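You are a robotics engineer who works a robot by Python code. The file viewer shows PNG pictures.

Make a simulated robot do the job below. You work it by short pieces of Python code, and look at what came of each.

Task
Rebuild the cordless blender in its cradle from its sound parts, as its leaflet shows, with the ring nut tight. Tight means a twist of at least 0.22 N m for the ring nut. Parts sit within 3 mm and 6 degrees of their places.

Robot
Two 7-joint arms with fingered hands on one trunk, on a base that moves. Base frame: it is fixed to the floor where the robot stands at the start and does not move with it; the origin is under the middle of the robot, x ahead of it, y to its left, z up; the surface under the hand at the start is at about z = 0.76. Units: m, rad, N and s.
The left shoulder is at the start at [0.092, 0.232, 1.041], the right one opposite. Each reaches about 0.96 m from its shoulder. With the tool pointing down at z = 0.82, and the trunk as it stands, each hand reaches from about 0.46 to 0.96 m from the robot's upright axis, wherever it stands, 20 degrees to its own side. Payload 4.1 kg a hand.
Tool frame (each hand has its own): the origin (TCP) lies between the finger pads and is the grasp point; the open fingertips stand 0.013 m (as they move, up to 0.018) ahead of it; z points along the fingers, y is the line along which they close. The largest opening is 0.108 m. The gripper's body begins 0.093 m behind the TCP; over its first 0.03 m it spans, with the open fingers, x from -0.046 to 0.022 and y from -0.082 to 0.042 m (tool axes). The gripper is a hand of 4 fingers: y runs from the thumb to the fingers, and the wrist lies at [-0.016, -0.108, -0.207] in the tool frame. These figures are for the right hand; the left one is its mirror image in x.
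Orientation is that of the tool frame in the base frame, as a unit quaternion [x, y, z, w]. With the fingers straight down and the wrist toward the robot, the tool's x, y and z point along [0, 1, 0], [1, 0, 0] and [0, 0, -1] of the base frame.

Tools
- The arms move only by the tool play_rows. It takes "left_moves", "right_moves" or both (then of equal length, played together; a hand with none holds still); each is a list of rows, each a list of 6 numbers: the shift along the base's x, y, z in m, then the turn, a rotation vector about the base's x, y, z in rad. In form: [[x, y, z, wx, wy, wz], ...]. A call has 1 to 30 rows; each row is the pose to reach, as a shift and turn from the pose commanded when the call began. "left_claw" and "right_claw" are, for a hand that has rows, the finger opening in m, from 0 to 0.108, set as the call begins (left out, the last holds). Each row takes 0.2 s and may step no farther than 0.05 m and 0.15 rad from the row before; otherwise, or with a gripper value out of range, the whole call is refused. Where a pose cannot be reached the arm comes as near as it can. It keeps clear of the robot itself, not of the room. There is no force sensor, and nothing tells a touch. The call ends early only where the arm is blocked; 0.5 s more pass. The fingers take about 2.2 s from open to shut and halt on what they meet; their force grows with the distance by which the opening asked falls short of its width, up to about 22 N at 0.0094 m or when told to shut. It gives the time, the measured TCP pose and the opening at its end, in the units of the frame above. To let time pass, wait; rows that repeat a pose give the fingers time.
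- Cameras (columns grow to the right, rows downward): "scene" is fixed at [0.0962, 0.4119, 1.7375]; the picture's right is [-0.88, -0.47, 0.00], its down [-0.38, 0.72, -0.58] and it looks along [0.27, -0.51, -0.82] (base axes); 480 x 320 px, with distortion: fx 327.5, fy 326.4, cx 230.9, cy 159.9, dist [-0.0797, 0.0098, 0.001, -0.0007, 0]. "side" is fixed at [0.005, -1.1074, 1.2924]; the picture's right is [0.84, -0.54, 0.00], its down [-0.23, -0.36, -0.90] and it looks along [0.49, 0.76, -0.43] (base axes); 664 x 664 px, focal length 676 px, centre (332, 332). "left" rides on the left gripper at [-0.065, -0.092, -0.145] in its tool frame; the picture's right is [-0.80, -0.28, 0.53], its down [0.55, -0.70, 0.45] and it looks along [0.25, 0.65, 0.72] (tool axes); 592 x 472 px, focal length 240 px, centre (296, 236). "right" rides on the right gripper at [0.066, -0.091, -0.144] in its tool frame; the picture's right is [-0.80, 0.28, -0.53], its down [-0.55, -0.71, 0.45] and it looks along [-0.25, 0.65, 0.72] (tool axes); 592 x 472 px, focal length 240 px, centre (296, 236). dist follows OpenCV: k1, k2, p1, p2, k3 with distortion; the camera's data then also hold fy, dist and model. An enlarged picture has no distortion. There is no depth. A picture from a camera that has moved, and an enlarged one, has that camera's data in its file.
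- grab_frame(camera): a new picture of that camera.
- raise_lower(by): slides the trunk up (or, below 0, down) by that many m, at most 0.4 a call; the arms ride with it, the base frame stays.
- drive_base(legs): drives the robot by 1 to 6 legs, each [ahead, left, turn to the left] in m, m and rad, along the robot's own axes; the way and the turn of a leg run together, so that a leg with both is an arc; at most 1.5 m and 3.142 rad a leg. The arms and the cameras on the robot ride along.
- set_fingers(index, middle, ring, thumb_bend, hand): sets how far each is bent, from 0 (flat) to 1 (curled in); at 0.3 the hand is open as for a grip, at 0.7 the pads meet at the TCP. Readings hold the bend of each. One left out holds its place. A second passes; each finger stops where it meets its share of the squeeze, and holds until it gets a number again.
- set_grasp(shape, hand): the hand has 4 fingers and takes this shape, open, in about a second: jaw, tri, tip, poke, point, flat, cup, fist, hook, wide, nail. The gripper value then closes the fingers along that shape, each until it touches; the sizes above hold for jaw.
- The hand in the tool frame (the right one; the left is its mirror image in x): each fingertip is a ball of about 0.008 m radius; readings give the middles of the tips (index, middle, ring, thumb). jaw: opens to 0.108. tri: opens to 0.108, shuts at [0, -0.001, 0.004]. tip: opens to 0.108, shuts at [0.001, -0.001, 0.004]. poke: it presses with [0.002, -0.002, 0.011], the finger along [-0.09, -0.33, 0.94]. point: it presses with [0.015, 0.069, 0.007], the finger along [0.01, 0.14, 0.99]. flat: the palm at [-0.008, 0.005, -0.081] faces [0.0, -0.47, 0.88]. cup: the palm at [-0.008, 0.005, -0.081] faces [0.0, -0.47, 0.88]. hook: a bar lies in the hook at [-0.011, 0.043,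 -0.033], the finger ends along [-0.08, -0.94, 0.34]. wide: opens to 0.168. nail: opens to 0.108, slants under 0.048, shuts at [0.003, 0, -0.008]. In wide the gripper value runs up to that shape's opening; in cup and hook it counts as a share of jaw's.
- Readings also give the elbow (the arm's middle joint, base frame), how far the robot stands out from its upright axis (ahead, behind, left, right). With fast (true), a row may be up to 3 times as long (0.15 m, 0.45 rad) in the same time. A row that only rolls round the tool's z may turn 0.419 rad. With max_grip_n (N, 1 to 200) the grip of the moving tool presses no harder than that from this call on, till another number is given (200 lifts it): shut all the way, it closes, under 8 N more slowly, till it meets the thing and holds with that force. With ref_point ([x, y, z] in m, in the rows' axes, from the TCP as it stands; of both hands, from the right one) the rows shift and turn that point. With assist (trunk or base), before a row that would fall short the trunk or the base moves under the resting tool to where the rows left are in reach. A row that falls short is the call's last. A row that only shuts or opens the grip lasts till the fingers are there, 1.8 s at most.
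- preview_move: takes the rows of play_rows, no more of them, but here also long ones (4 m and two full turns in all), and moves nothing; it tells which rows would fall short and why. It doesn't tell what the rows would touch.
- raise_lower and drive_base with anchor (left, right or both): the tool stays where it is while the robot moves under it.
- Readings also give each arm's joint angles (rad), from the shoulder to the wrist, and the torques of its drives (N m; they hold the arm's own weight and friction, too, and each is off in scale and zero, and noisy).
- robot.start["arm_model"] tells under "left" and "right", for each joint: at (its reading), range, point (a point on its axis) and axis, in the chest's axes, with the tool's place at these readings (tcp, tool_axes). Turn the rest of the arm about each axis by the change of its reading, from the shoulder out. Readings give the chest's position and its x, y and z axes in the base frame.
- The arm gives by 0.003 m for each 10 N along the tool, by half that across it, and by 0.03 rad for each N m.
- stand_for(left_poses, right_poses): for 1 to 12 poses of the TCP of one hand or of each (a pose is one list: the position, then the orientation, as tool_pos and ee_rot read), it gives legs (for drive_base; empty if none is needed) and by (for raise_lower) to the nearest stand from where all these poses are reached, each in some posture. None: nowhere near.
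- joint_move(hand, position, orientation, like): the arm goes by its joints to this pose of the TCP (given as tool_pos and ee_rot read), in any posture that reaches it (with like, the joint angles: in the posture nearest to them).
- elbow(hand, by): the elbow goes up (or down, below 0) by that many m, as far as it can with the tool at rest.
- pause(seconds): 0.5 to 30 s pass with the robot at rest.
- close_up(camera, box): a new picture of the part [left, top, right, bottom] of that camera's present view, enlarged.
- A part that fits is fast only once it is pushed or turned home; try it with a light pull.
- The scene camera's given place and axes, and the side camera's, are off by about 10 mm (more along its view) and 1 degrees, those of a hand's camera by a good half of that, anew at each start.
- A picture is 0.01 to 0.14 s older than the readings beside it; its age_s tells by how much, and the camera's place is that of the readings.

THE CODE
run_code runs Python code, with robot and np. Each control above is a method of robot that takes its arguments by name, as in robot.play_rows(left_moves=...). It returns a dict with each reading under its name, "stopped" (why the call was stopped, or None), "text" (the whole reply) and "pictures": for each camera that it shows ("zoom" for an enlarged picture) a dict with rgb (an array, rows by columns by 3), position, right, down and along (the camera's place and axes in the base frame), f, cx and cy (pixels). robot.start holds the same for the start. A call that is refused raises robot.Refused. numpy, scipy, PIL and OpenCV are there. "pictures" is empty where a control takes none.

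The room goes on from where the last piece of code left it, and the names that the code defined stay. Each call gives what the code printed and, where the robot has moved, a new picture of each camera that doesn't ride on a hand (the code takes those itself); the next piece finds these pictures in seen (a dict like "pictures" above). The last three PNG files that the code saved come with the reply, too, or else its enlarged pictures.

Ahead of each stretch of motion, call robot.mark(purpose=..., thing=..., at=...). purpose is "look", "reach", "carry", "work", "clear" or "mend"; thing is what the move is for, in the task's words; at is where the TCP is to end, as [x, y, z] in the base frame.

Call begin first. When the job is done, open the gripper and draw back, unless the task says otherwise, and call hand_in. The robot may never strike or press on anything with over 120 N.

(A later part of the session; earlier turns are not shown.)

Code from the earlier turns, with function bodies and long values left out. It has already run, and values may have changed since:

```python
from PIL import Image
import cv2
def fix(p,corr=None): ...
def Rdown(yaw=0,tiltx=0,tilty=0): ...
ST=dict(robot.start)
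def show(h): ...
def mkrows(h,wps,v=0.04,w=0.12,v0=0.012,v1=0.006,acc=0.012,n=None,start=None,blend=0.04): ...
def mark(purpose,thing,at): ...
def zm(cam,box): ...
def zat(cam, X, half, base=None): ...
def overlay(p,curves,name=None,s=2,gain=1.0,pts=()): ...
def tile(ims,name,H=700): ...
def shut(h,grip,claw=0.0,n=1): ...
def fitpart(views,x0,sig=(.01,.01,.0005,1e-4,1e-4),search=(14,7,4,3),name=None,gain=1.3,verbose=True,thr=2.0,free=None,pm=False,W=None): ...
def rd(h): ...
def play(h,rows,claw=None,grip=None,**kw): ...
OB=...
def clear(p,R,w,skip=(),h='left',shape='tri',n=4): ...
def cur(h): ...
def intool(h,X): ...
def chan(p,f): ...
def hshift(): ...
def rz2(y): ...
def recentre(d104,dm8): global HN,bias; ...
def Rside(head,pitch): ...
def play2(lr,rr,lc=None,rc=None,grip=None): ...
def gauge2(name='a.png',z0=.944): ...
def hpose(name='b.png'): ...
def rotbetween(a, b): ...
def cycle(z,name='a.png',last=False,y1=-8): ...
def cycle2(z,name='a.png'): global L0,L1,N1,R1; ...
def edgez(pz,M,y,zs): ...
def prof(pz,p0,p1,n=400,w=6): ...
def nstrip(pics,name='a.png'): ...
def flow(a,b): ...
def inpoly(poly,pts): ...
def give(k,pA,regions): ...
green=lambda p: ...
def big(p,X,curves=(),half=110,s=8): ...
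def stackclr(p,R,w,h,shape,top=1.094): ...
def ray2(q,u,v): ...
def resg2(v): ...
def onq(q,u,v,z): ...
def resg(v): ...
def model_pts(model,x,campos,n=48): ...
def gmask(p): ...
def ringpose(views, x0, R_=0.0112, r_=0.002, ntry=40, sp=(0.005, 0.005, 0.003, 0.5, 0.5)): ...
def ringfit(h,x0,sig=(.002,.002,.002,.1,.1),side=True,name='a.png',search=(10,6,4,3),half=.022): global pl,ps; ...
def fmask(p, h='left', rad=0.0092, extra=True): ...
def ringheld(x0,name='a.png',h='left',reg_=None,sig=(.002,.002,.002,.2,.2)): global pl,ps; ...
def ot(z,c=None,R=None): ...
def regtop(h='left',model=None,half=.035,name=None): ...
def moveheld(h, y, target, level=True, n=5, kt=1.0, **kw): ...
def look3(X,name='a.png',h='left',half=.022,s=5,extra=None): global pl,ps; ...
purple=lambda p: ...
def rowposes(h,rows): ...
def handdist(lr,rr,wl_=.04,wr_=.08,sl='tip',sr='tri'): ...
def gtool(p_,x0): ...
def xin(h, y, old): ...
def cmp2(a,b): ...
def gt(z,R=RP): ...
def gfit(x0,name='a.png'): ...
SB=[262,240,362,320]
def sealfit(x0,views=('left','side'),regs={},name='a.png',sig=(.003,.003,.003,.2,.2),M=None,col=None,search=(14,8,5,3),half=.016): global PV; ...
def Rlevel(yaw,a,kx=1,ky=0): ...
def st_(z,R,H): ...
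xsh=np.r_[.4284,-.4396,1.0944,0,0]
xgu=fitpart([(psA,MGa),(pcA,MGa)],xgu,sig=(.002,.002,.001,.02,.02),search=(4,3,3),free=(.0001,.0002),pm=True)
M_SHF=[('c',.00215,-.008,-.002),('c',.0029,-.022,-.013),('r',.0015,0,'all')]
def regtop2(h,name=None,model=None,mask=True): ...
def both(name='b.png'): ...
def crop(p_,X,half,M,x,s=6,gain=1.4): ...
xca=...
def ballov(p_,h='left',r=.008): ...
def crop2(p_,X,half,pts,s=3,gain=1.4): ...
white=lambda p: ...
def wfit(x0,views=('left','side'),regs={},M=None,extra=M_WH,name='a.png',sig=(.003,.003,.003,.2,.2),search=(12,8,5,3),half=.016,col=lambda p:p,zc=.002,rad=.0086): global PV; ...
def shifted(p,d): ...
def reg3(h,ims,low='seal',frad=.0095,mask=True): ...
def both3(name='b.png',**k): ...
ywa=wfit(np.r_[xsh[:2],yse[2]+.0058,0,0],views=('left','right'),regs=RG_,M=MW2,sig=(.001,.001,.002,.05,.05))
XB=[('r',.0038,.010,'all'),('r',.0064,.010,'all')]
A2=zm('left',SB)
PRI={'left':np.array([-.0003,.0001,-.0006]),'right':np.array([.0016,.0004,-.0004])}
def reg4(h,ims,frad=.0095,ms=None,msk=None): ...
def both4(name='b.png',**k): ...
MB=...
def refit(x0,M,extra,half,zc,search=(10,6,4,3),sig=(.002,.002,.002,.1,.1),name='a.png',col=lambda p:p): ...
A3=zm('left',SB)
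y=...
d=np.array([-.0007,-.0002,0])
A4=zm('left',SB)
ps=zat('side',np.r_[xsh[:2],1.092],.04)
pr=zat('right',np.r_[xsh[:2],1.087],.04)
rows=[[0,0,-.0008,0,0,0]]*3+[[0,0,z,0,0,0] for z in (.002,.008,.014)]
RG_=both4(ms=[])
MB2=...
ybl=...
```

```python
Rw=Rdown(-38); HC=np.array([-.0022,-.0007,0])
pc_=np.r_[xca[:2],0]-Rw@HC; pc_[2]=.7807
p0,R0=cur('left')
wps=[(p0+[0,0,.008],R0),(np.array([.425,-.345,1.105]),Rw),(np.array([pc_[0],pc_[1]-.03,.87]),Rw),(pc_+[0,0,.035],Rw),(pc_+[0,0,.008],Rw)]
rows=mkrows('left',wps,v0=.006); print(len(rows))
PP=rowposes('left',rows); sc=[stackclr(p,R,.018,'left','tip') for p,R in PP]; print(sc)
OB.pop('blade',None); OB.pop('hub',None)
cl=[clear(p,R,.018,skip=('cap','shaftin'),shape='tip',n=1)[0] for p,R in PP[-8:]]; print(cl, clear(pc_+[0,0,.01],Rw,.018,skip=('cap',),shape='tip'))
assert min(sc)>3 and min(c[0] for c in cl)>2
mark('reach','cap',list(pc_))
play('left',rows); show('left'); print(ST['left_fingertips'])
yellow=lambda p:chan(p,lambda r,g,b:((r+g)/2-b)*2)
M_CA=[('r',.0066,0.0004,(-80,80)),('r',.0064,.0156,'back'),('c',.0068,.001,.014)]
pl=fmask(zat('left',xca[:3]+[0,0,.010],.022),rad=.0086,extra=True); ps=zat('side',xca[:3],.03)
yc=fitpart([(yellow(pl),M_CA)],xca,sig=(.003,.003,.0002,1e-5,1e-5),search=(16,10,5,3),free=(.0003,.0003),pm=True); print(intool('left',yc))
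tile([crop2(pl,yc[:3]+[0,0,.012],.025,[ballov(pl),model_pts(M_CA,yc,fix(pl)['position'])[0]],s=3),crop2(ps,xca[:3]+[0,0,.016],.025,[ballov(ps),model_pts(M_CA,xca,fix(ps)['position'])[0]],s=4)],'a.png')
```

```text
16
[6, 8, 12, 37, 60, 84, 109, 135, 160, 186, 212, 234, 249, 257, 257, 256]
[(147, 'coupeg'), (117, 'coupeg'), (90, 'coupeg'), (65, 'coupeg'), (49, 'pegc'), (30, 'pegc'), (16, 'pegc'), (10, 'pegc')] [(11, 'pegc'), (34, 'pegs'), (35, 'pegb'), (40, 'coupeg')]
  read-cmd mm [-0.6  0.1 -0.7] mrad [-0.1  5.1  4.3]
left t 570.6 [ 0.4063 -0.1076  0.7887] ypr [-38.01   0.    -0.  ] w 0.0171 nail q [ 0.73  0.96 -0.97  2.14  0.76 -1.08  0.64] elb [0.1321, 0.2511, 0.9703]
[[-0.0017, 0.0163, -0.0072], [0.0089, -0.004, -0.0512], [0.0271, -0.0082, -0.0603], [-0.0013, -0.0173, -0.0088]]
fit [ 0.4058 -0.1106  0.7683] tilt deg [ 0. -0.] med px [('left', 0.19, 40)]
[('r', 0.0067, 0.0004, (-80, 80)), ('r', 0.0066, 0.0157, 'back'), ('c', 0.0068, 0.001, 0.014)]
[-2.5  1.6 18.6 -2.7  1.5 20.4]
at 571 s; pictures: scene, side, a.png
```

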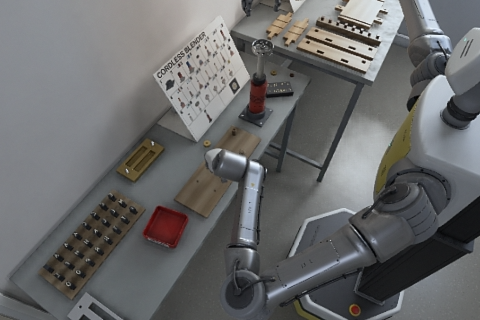

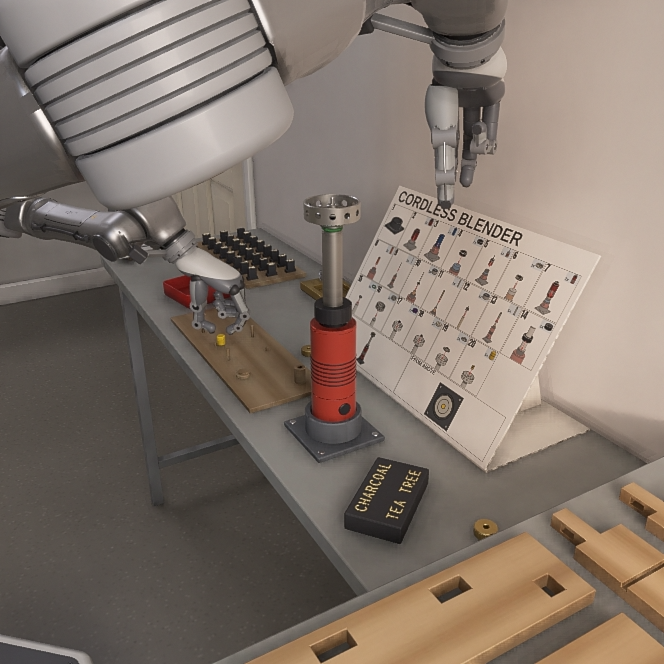

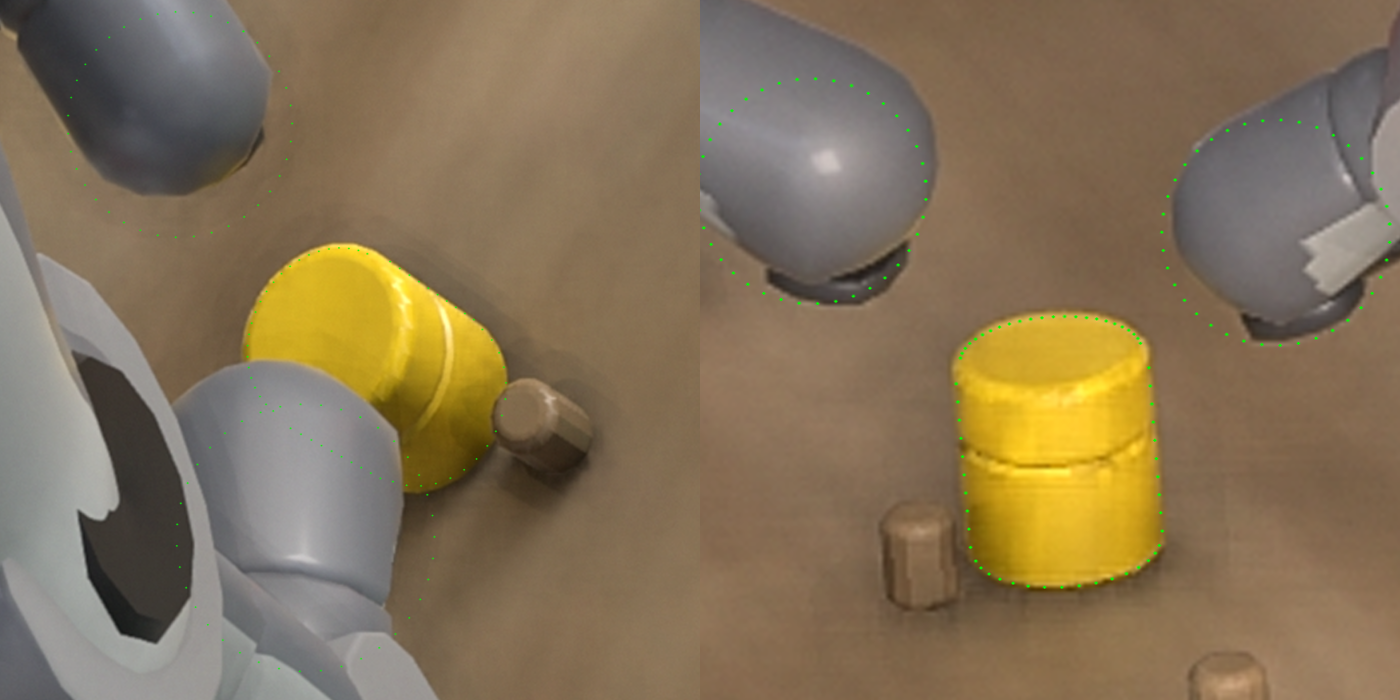

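```python
p0,R0=cur('left'); pg=p0+R0@np.array([.0002,-.0003,0]); pg[2]=p0[2]-.0083
rows=mkrows('left',[(pg,R0)],v=.004,v0=.003,v1=.002,acc=.003); print(len(rows))
play('left',rows); show('left')
ps=zat('side',xca[:3],.03); pl=zat('left',xca[:3]+[0,0,.012],.03)
tile([crop2(ps,xca[:3]+[0,0,.0156],.025,[],s=4),crop2(pl,xca[:3]+[0,0,.0156],.025,[],s=2)],'a.png')
```

```text
3
  read-cmd mm [-1.5 -0.8  0.5] mrad [-2.7  6.1  4.3]
left t 571.4 [ 0.4062 -0.1073  0.7804] ypr [-38.01   0.    -0.  ] w 0.0171 nail q [ 0.72  0.95 -0.98  2.13  0.74 -1.07  0.64] elb [0.1299, 0.2512, 0.9679]
at 571 s; pictures: scene, side, a.png
```

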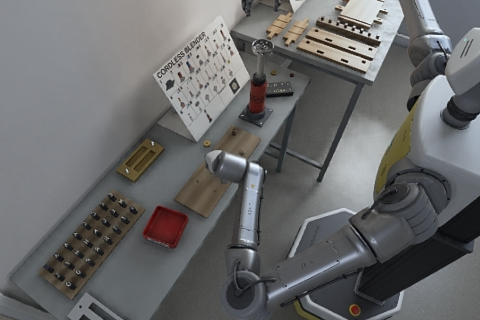

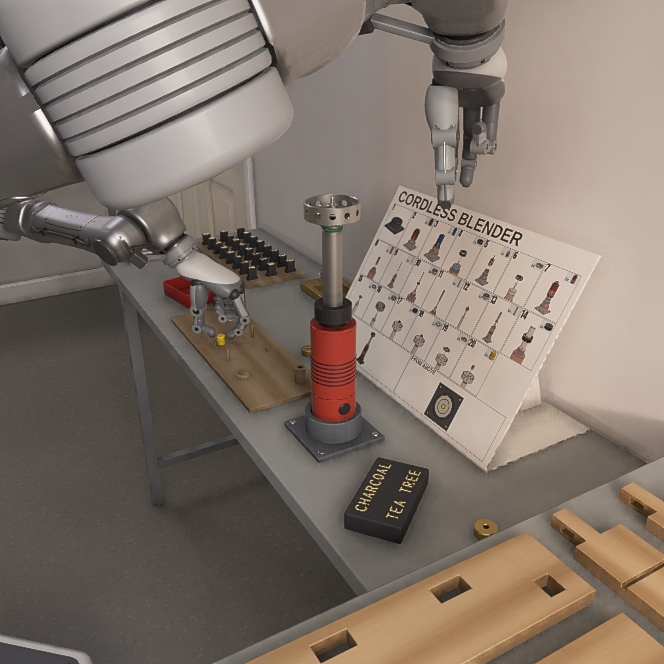

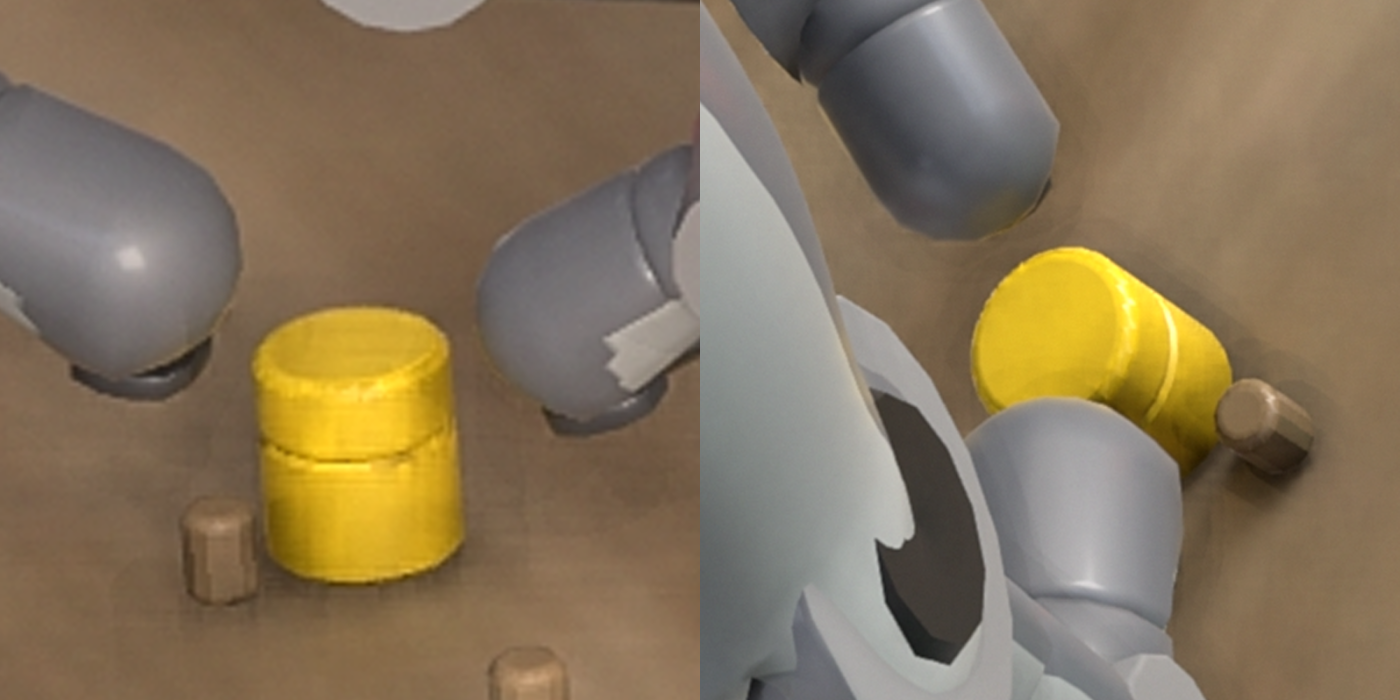

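```python
shut('left',5)
ps=zat('side',xca[:3],.03); pl=zat('left',xca[:3]+[0,0,.012],.03); A0=zm('left',SB)
tile([crop2(ps,xca[:3]+[0,0,.0156],.025,[model_pts(M_CA,xca,fix(ps)['position'])[0]],s=4),crop2(pl,xca[:3]+[0,0,.0156],.025,[],s=2)],'a.png')
```

```text
read-cmd mm [ 0.2 -0.3  1.2] mrad [-0.1  5.1  4.3]
left t 572.7 [ 0.4062 -0.1073  0.7804] ypr [-38.01   0.    -0.  ] w 0.0073 nail q [ 0.72  0.95 -0.98  2.13  0.74 -1.07  0.64] elb [0.1265, 0.249, 0.9667]
[[-0.0027, 0.0103, -0.0083], [0.0087, -0.0036, -0.0557], [0.0273, -0.0071, -0.0647], [-0.0005, -0.0131, -0.009]] [0.73, 0.96, 0.98, 0.29]
at 573 s; pictures: scene, side, a.png
```

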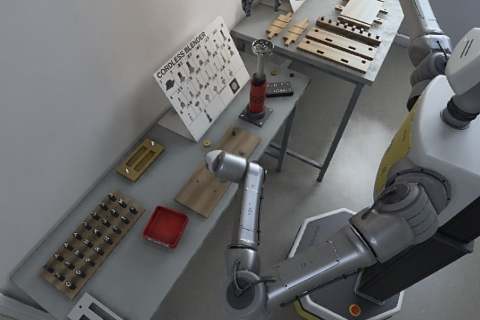

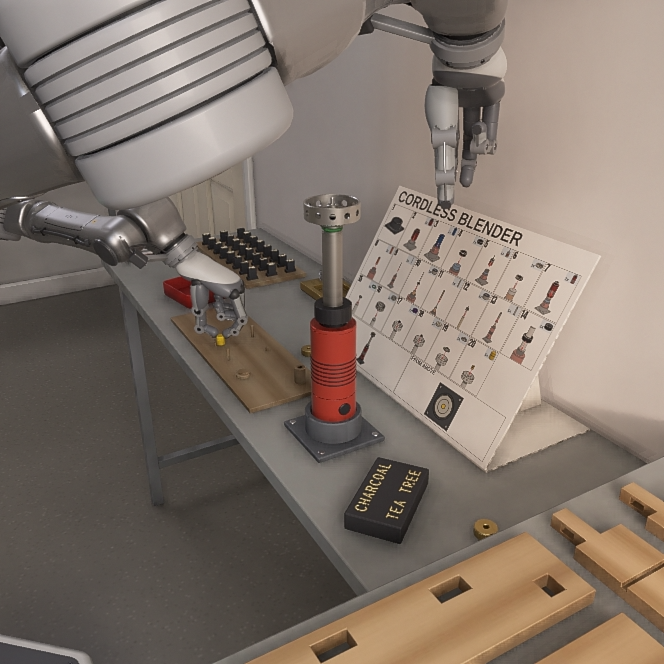

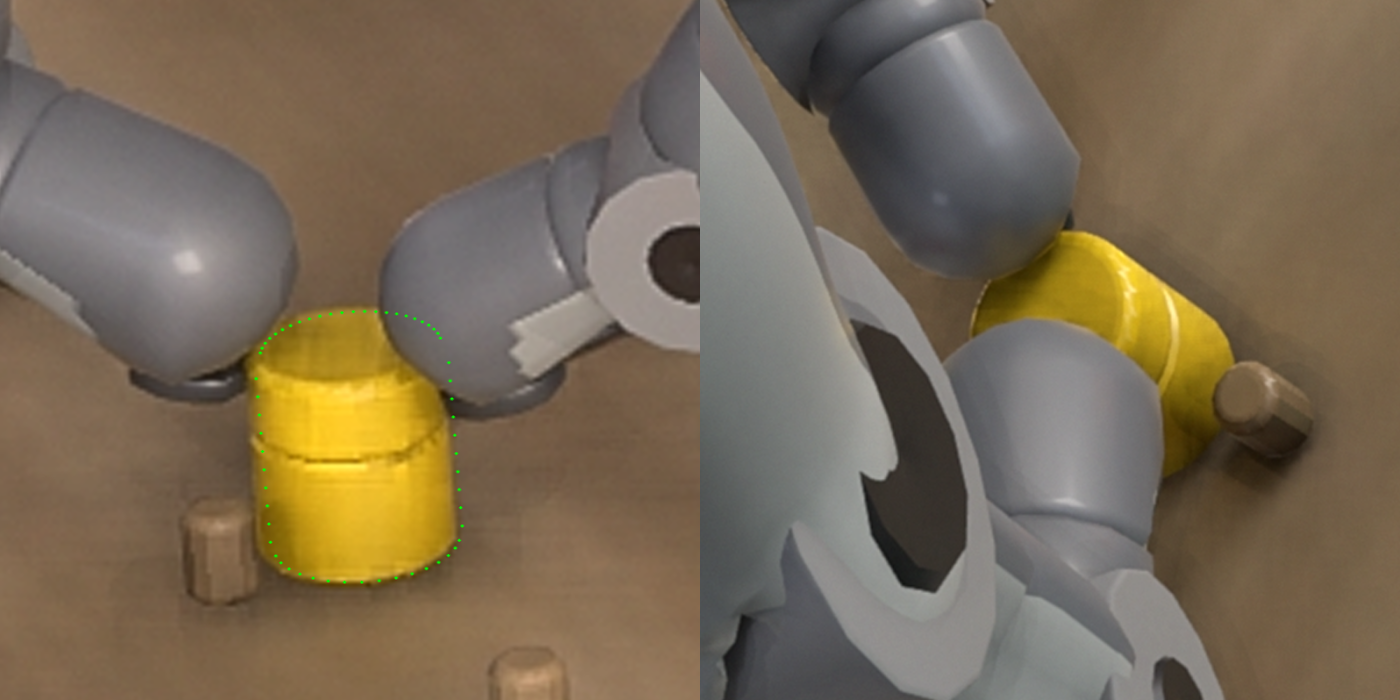

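```python
mark('carry','cap',[xsh[0],xsh[1],1.098])
rows=[[.0005*k,0,z,0,0,0] for k,z in ((.5,.0015),(1,.005),(1,.011),(1,.019),(1,.025),(1,.028))]
play('left',rows); show('left'); print(ST['left_fingertips'])
A1=zm('left',SB)
MC=[('r',.0067,0.0004,(-80,80)),('r',.0066,.0156,'back'),('c',.0068,.001,.0115)]
y=wfit(np.r_[xca[:3]+[0,0,.0275],0,0],M=MC,extra=[('r',.0067,.0102,(-80,80))],half=.018,zc=.008,search=(20,12,6,3),col=yellow)
Image.fromarray(cmp2(A0,A1)).save('c.png')
```

```text
read-cmd mm [-1.2  1.1  1. ] mrad [-0.1  5.1  4.3]
left t 574.4 [ 0.4067 -0.1073  0.8084] ypr [-38.01   0.    -0.  ] w 0.0074 nail q [ 0.76  0.97 -0.96  2.17  0.8  -1.1   0.65] elb [0.1316, 0.254, 0.9841]
[[-0.0026, 0.0096, -0.0071], [0.0096, -0.0027, -0.0609], [0.0267, -0.0048, -0.0691], [-0.0005, -0.0131, -0.009]]
fit [ 0.4026 -0.1082  0.796 ] tilt deg [ 3.77 -5.1 ] med px [('left', 0.84, 26), ('side', 0.48, 45)]
in tool [-3.5 -1.5 12.3 -3.3 -2.7 12.4] axis in tool [-1.8  5.9]
at 574 s; pictures: scene, side, a.png, c.png
```

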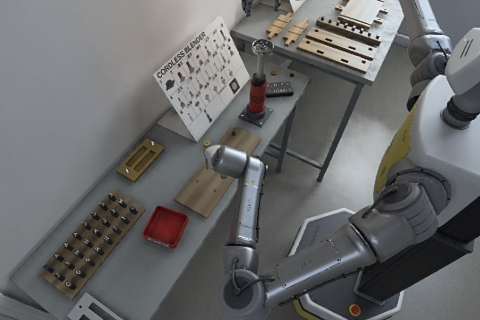

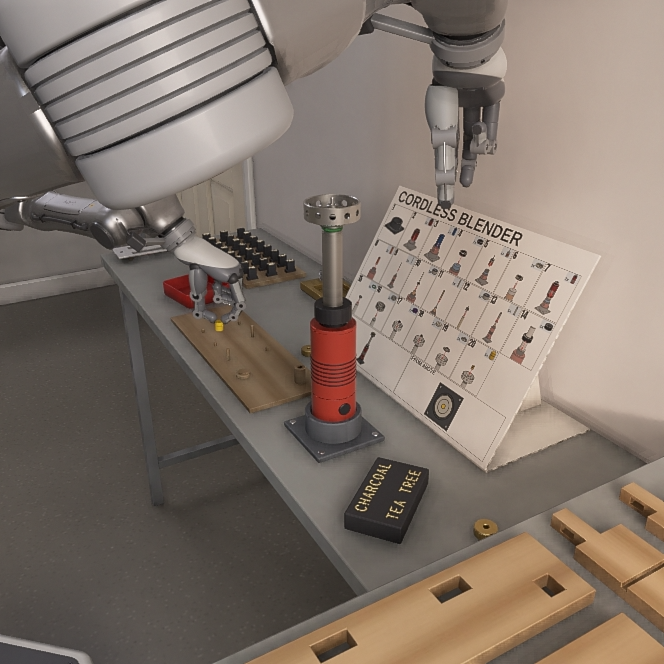

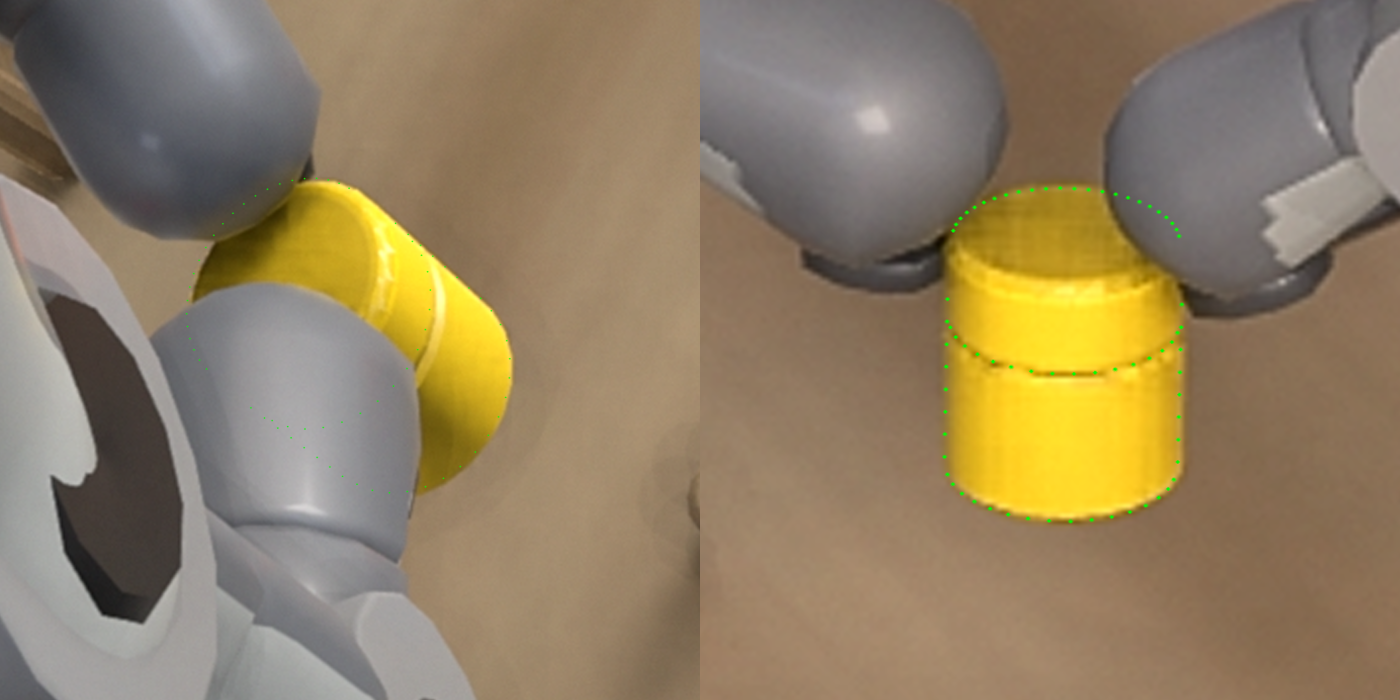

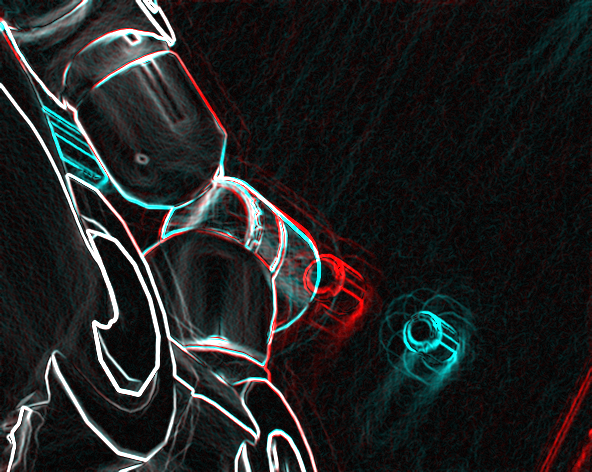

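```python
HCA=np.array([-.0028,-.0018,.0132]); Rl=Rlevel(-38,np.radians([-2.8,6.2]),1,1)
end=st_(xsh[2]+.004,Rl,HCA); p0,R0=cur('left')
wps=[(np.array([.41,-.135,.89]),R0),(np.array([.425,-.315,1.098]),Rl),(end[0]+[0,.03,.015],Rl),(end[0]+[0,0,.010],Rl),end]
rows=mkrows('left',wps,v=.038,v0=.008,v1=.003,acc=.009); print(len(rows))
PP=rowposes('left',rows); sc=[stackclr(p,R,.006,'left','tip') for p,R in PP]; print(sc); print([np.round(p+R@HCA,3) for p,R in PP[-8:]])
print(robot.preview_move(left_moves=rows)['text'][:100]); assert min(sc)>2
old=rd('left')
play('left',rows); show('left')
A2=zm('left',SB)
def reg5(h,ims,frad=.0095):
    p_=zat(h,np.r_[xsh[:2],1.078],.047); old=np.array(p_['position']); p_['position']=old+PRI[h]
    fmask(p_,rad=frad); yl=yellow(p_)['rgb'][...,0]>110; p_['mask']|=cv2.dilate(yl.astype(np.uint8),np.ones((9,9),np.uint8))
    mg=[('r',.0338,.0274,(60,170)),('r',.0337,.0083,(-30,80)),('r',.0318,.0277,(0,70))] if h=='left' else [('r',.0338,.0274,(220,265)),('r',.0337,.0083,(-80,80)),('r',.0318,.0277,(-80,80))]
    dz=ybl[2]-xgu[2]; ms=[('r',.0068,.002+dz,(10,85) if h=='left' else (-70,70)),('r',.0208,.0014+dz,(85,160) if h=='left' else (200,265))]
    V=[(p_,mg),(shifted(p_,xgu[:2]-ybl[:2]),ms)]
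    ya=fitpart(V,xgu,sig=(.001,.001,.001,1e-5,1e-5),search=(8,5,3),verbose=False); d=ya[:3]-xgu[:3]; p_['position']=old+PRI[h]-d; print('  ',h,'cam shift',np.round((PRI[h]-d)*1e3,2))
    ims.append(overlay(p_,[model_pts(mg,xgu,fix(p_)['position'])[0],model_pts([M_SHF[0],M_SHF[2]],xsh,fix(p_)['position'])[0],model_pts(ms,np.r_[ybl[:2],xgu[2],0,0],fix(p_)['position'])[0]],s=2.5))
    return PRI[h]-d
def both5(name='b.png',**k):
    ims=[]; o=dict(left=reg5('left',ims,**k),right=reg5('right',ims,**k)); tile(ims,name); return o
RG_=both5()
y=wfit(np.r_[xsh[:2],xsh[2]+.004,0,0],views=('left','side','right'),regs=RG_,M=MC,extra=[('r',.0067,.0102,(-80,80))],half=.02,zc=.004,search=(24,14,7,3),col=yellow); print((y[:3]-xsh[:3])*1e3)
Image.fromarray(cmp2(A1,A2)).save('c.png')
```

```text
18
[257, 250, 241, 224, 204, 181, 158, 136, 113, 91, 67, 44, 24, 22, 21, 17, 11, 7]
[array([ 0.422, -0.313,  1.075]), array([ 0.424, -0.344,  1.092]), array([ 0.426, -0.372,  1.102]), array([ 0.427, -0.396,  1.108]), array([ 0.428, -0.416,  1.111]), array([ 0.428, -0.432,  1.109]), array([ 0.428, -0.44 ,  1.104]), array([ 0.428, -0.44 ,  1.098])]
every row is in reach
left fingertips at the last pose, as now bent (base frame): [[0.436, -0.445, 1
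  read-cmd mm [-0.4 -0.6  0.4] mrad [-0.1  4.6 -0.8]
left t 578.4 [ 0.4308 -0.4371  1.1116] ypr [-37.83  -6.16  -2.79] w 0.0054 nail q [ 1.59  0.38 -0.94  1.75  1.06 -1.44  0.99] elb [0.2942, -0.0257, 1.1683]
   left cam shift [ 1.07 -0.54 -0.1 ]
   right cam shift [ 1.82  0.3  -0.88]
fit [ 0.4304 -0.4399  1.0985] tilt deg [-4.65 -1.9 ] med px [('left', 0.43, 23), ('side', 0.39, 45), ('right', 0.74, 41)]
in tool [-1.3 -0.5 12.5 -1.8 -0.1 13.2] axis in tool [-7.2  3.5]
[ 1.9667 -0.2664  4.1181]
at 578 s; pictures: scene, side, b.png, a.png, c.png
```

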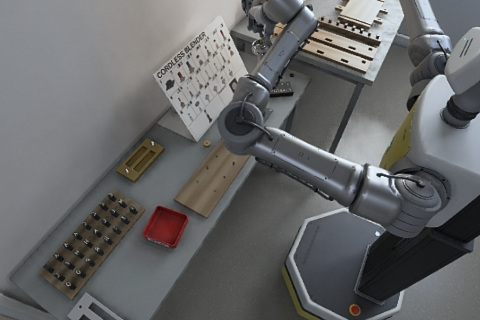

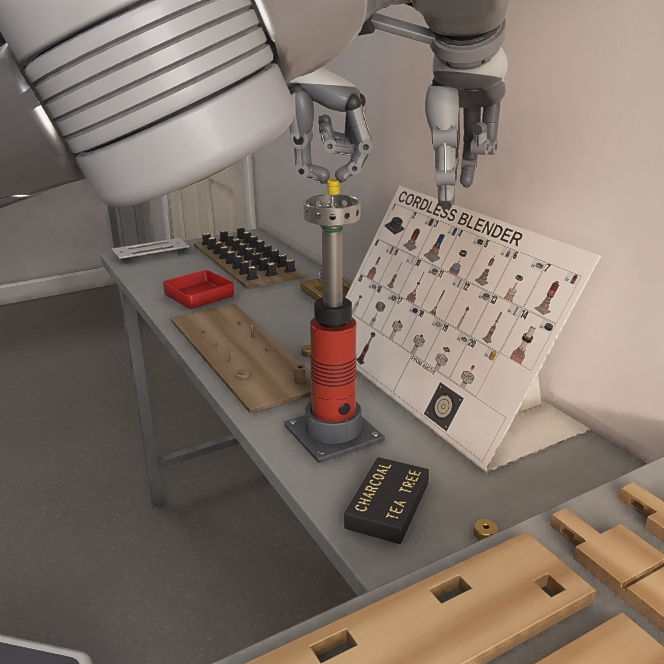

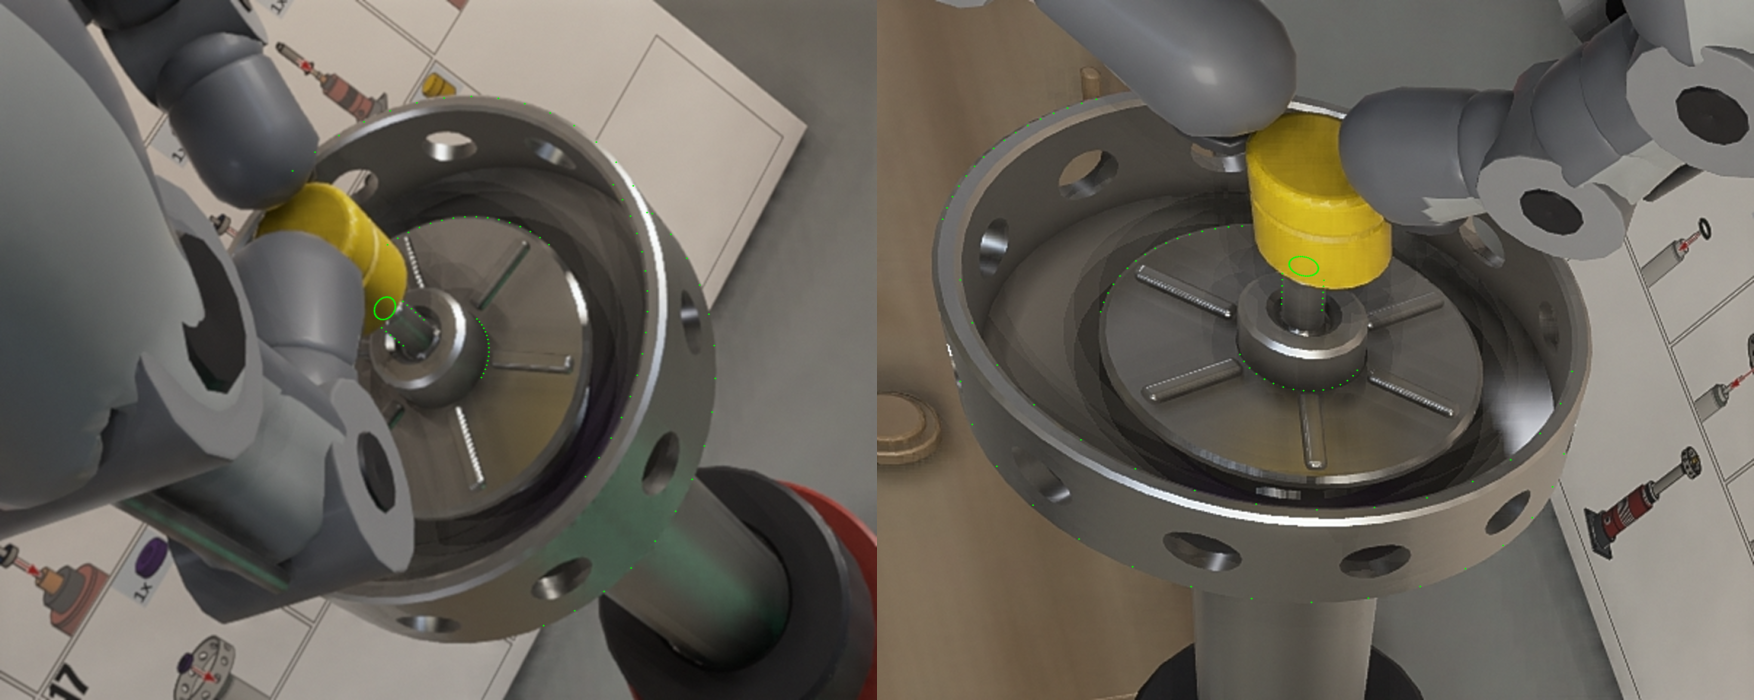

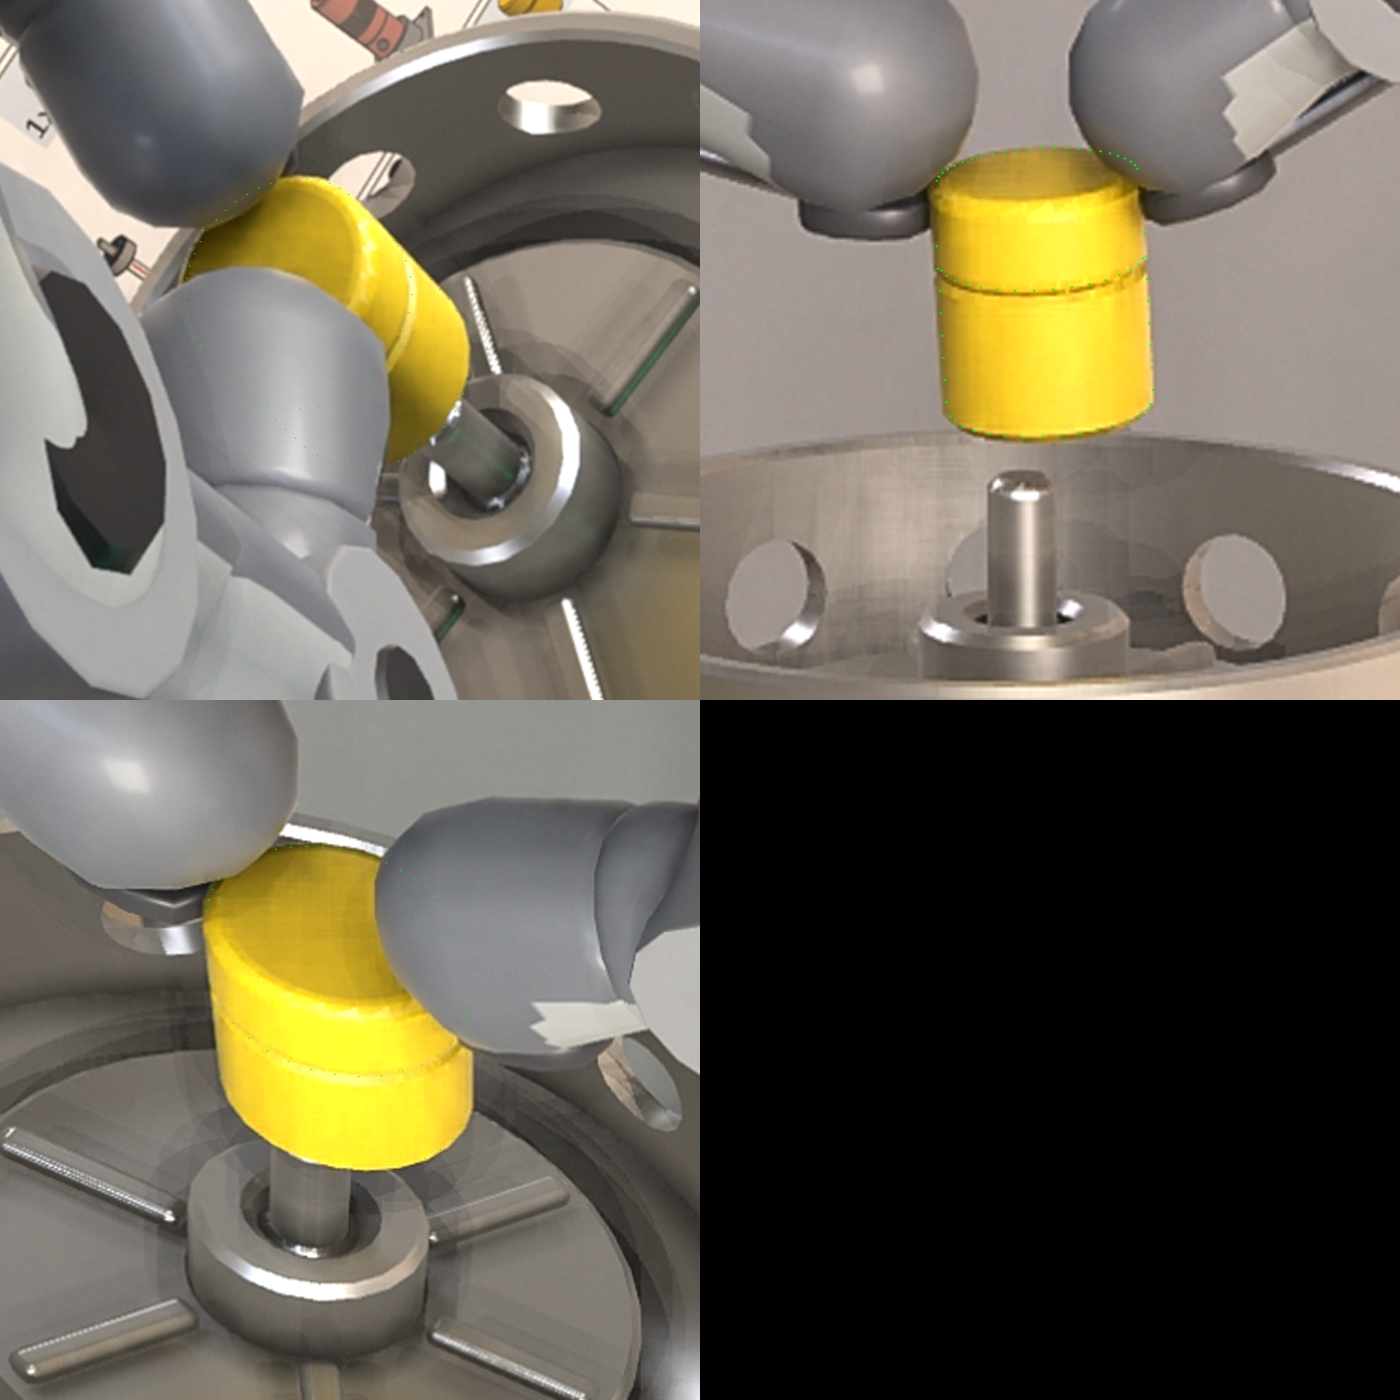

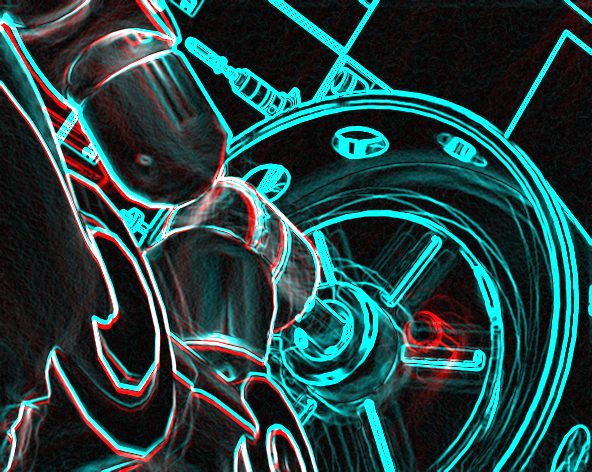

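```python
old=rd('left')
moveheld('left',y,[xsh[0],xsh[1],xsh[2]+.002],kt=.95,n=5)
RG_=both5()
y=wfit(np.r_[xsh[:2],xsh[2]+.002,0,0],views=('left','side','right'),regs=RG_,M=MC,extra=[('r',.0067,.0102,(-80,80))],half=.02,zc=.004,search=(24,14,7,3),col=yellow); print((y[:3]-xsh[:3])*1e3)
A3=zm('left',SB)
```

```text
read-cmd mm [-1.  -0.5  0.6] mrad [-0.2 -3.1 -0.7]
left t 580.0 [ 0.4299 -0.4364  1.1093] ypr [-37.47  -3.77  -6.93] w 0.0055 nail q [ 1.57  0.38 -0.91  1.73  1.11 -1.43  0.99] elb [0.2957, -0.0237, 1.1573]
   left cam shift [ 1.    0.46 -0.44]
   right cam shift [ 1.74  0.23 -0.72]
fit [ 0.4281 -0.4392  1.0955] tilt deg [-0.65 -0.31] med px [('left', 0.28, 25), ('side', 0.38, 46), ('right', 0.85, 43)]
in tool [-0.9 -0.7 13.5 -1.6 -0.6 14.1] axis in tool [-7.3  3.7]
[-0.2801  0.4019  1.1065]
at 580 s; pictures: scene, side, b.png, a.png
```

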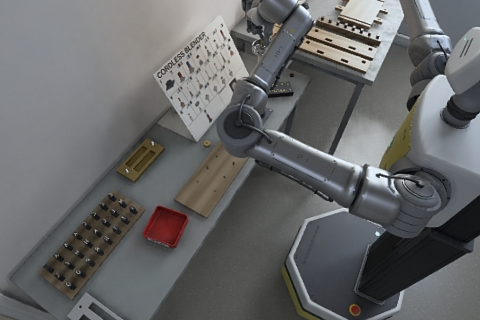

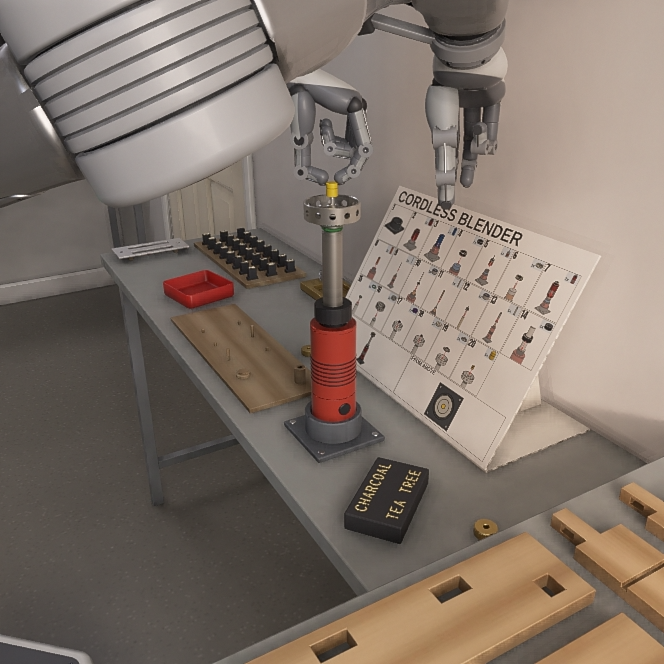

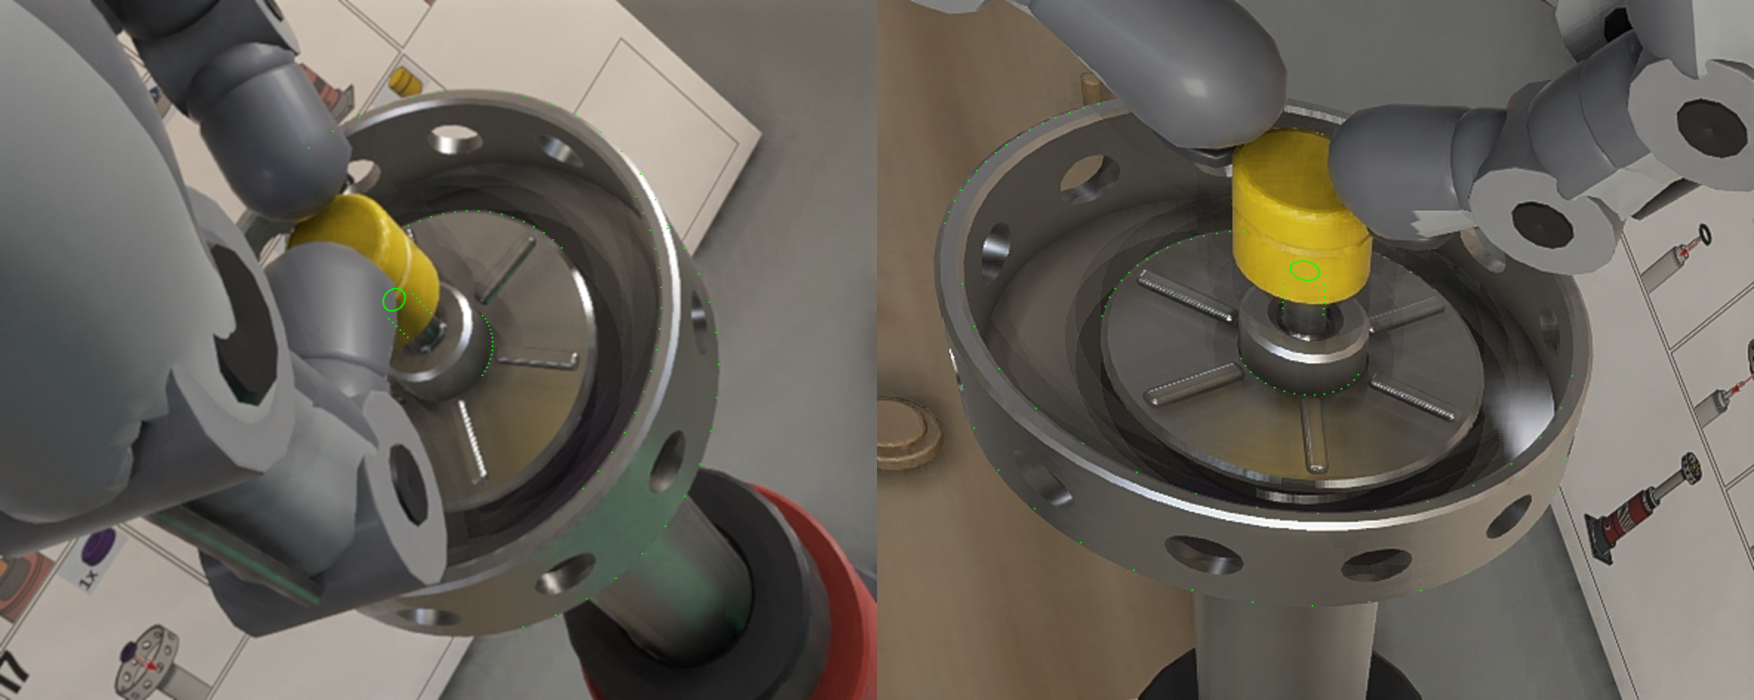

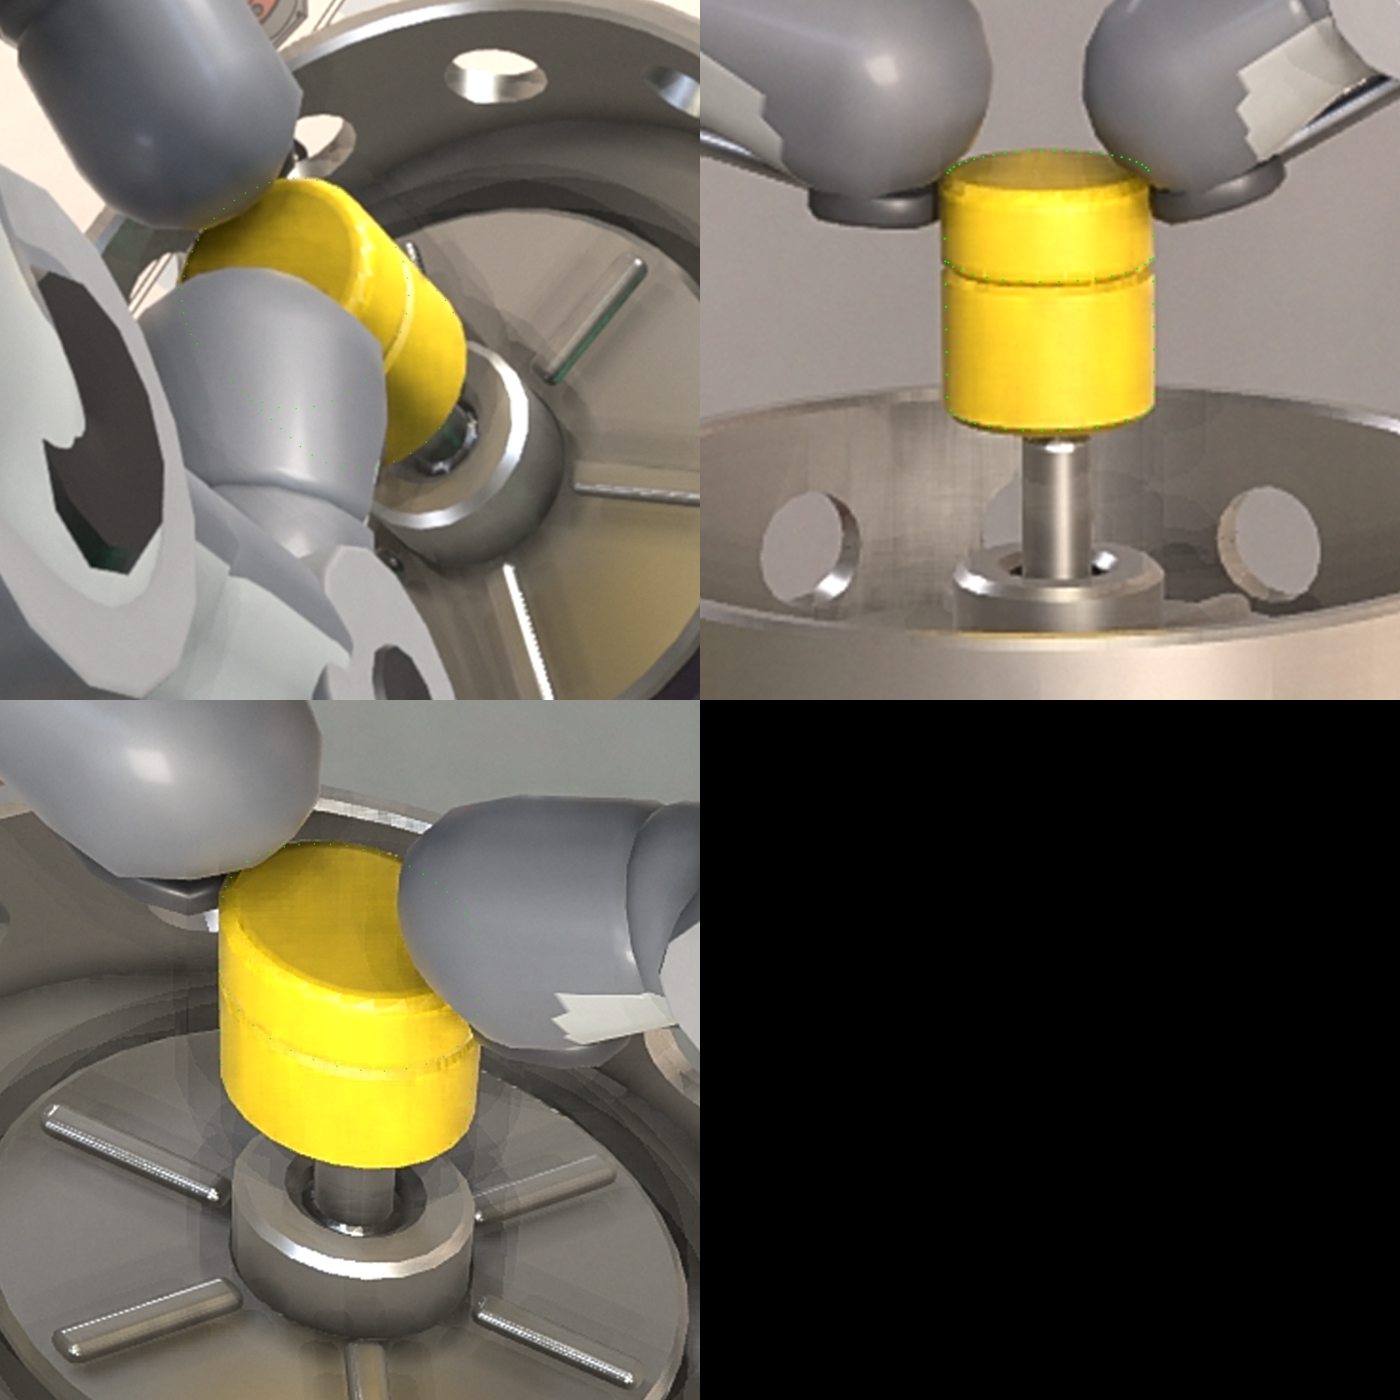

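```python
d=np.array([.00025,-.00035,0])
rows=[list(d+[0,0,-z])+[0,0,0] for z in (.0006,.002,.0036,.0053,.007)]
play('left',rows); show('left')
RG_=both5()
y=wfit(np.r_[xsh[:2],y[2]-.007,0,0],views=('left','side','right'),regs=RG_,M=MC,extra=[('r',.0067,.0102,(-80,80))],half=.02,zc=.004,search=(24,14,7,3),col=yellow); print((y[:3]-xsh[:3])*1e3)
A4=zm('left',SB); Image.fromarray(cmp2(A3,A4)).save('c.png')
```

```text
read-cmd mm [-1.2 -0.7 -0.2] mrad [-0.2 -3.1 -0.7]
left t 581.6 [ 0.4301 -0.4368  1.1023] ypr [-37.47  -3.77  -6.93] w 0.0055 nail q [ 1.56  0.38 -0.92  1.74  1.1  -1.42  0.99] elb [0.2953, -0.0223, 1.1509]
   left cam shift [ 0.53 -0.35  0.17]
   right cam shift [ 1.86  0.21 -0.67]
fit [ 0.4281 -0.4396  1.0887] tilt deg [-1.12 -0.45] med px [('left', 0.46, 23), ('side', 0.31, 43), ('right', 1.07, 43)]
in tool [-0.9 -0.8 12.5 -1.8 -0.8 13.9] axis in tool [-7.7  3.4]
[-0.3476  0.0335 -5.6912]
at 582 s; pictures: scene, side, b.png, a.png, c.png
```

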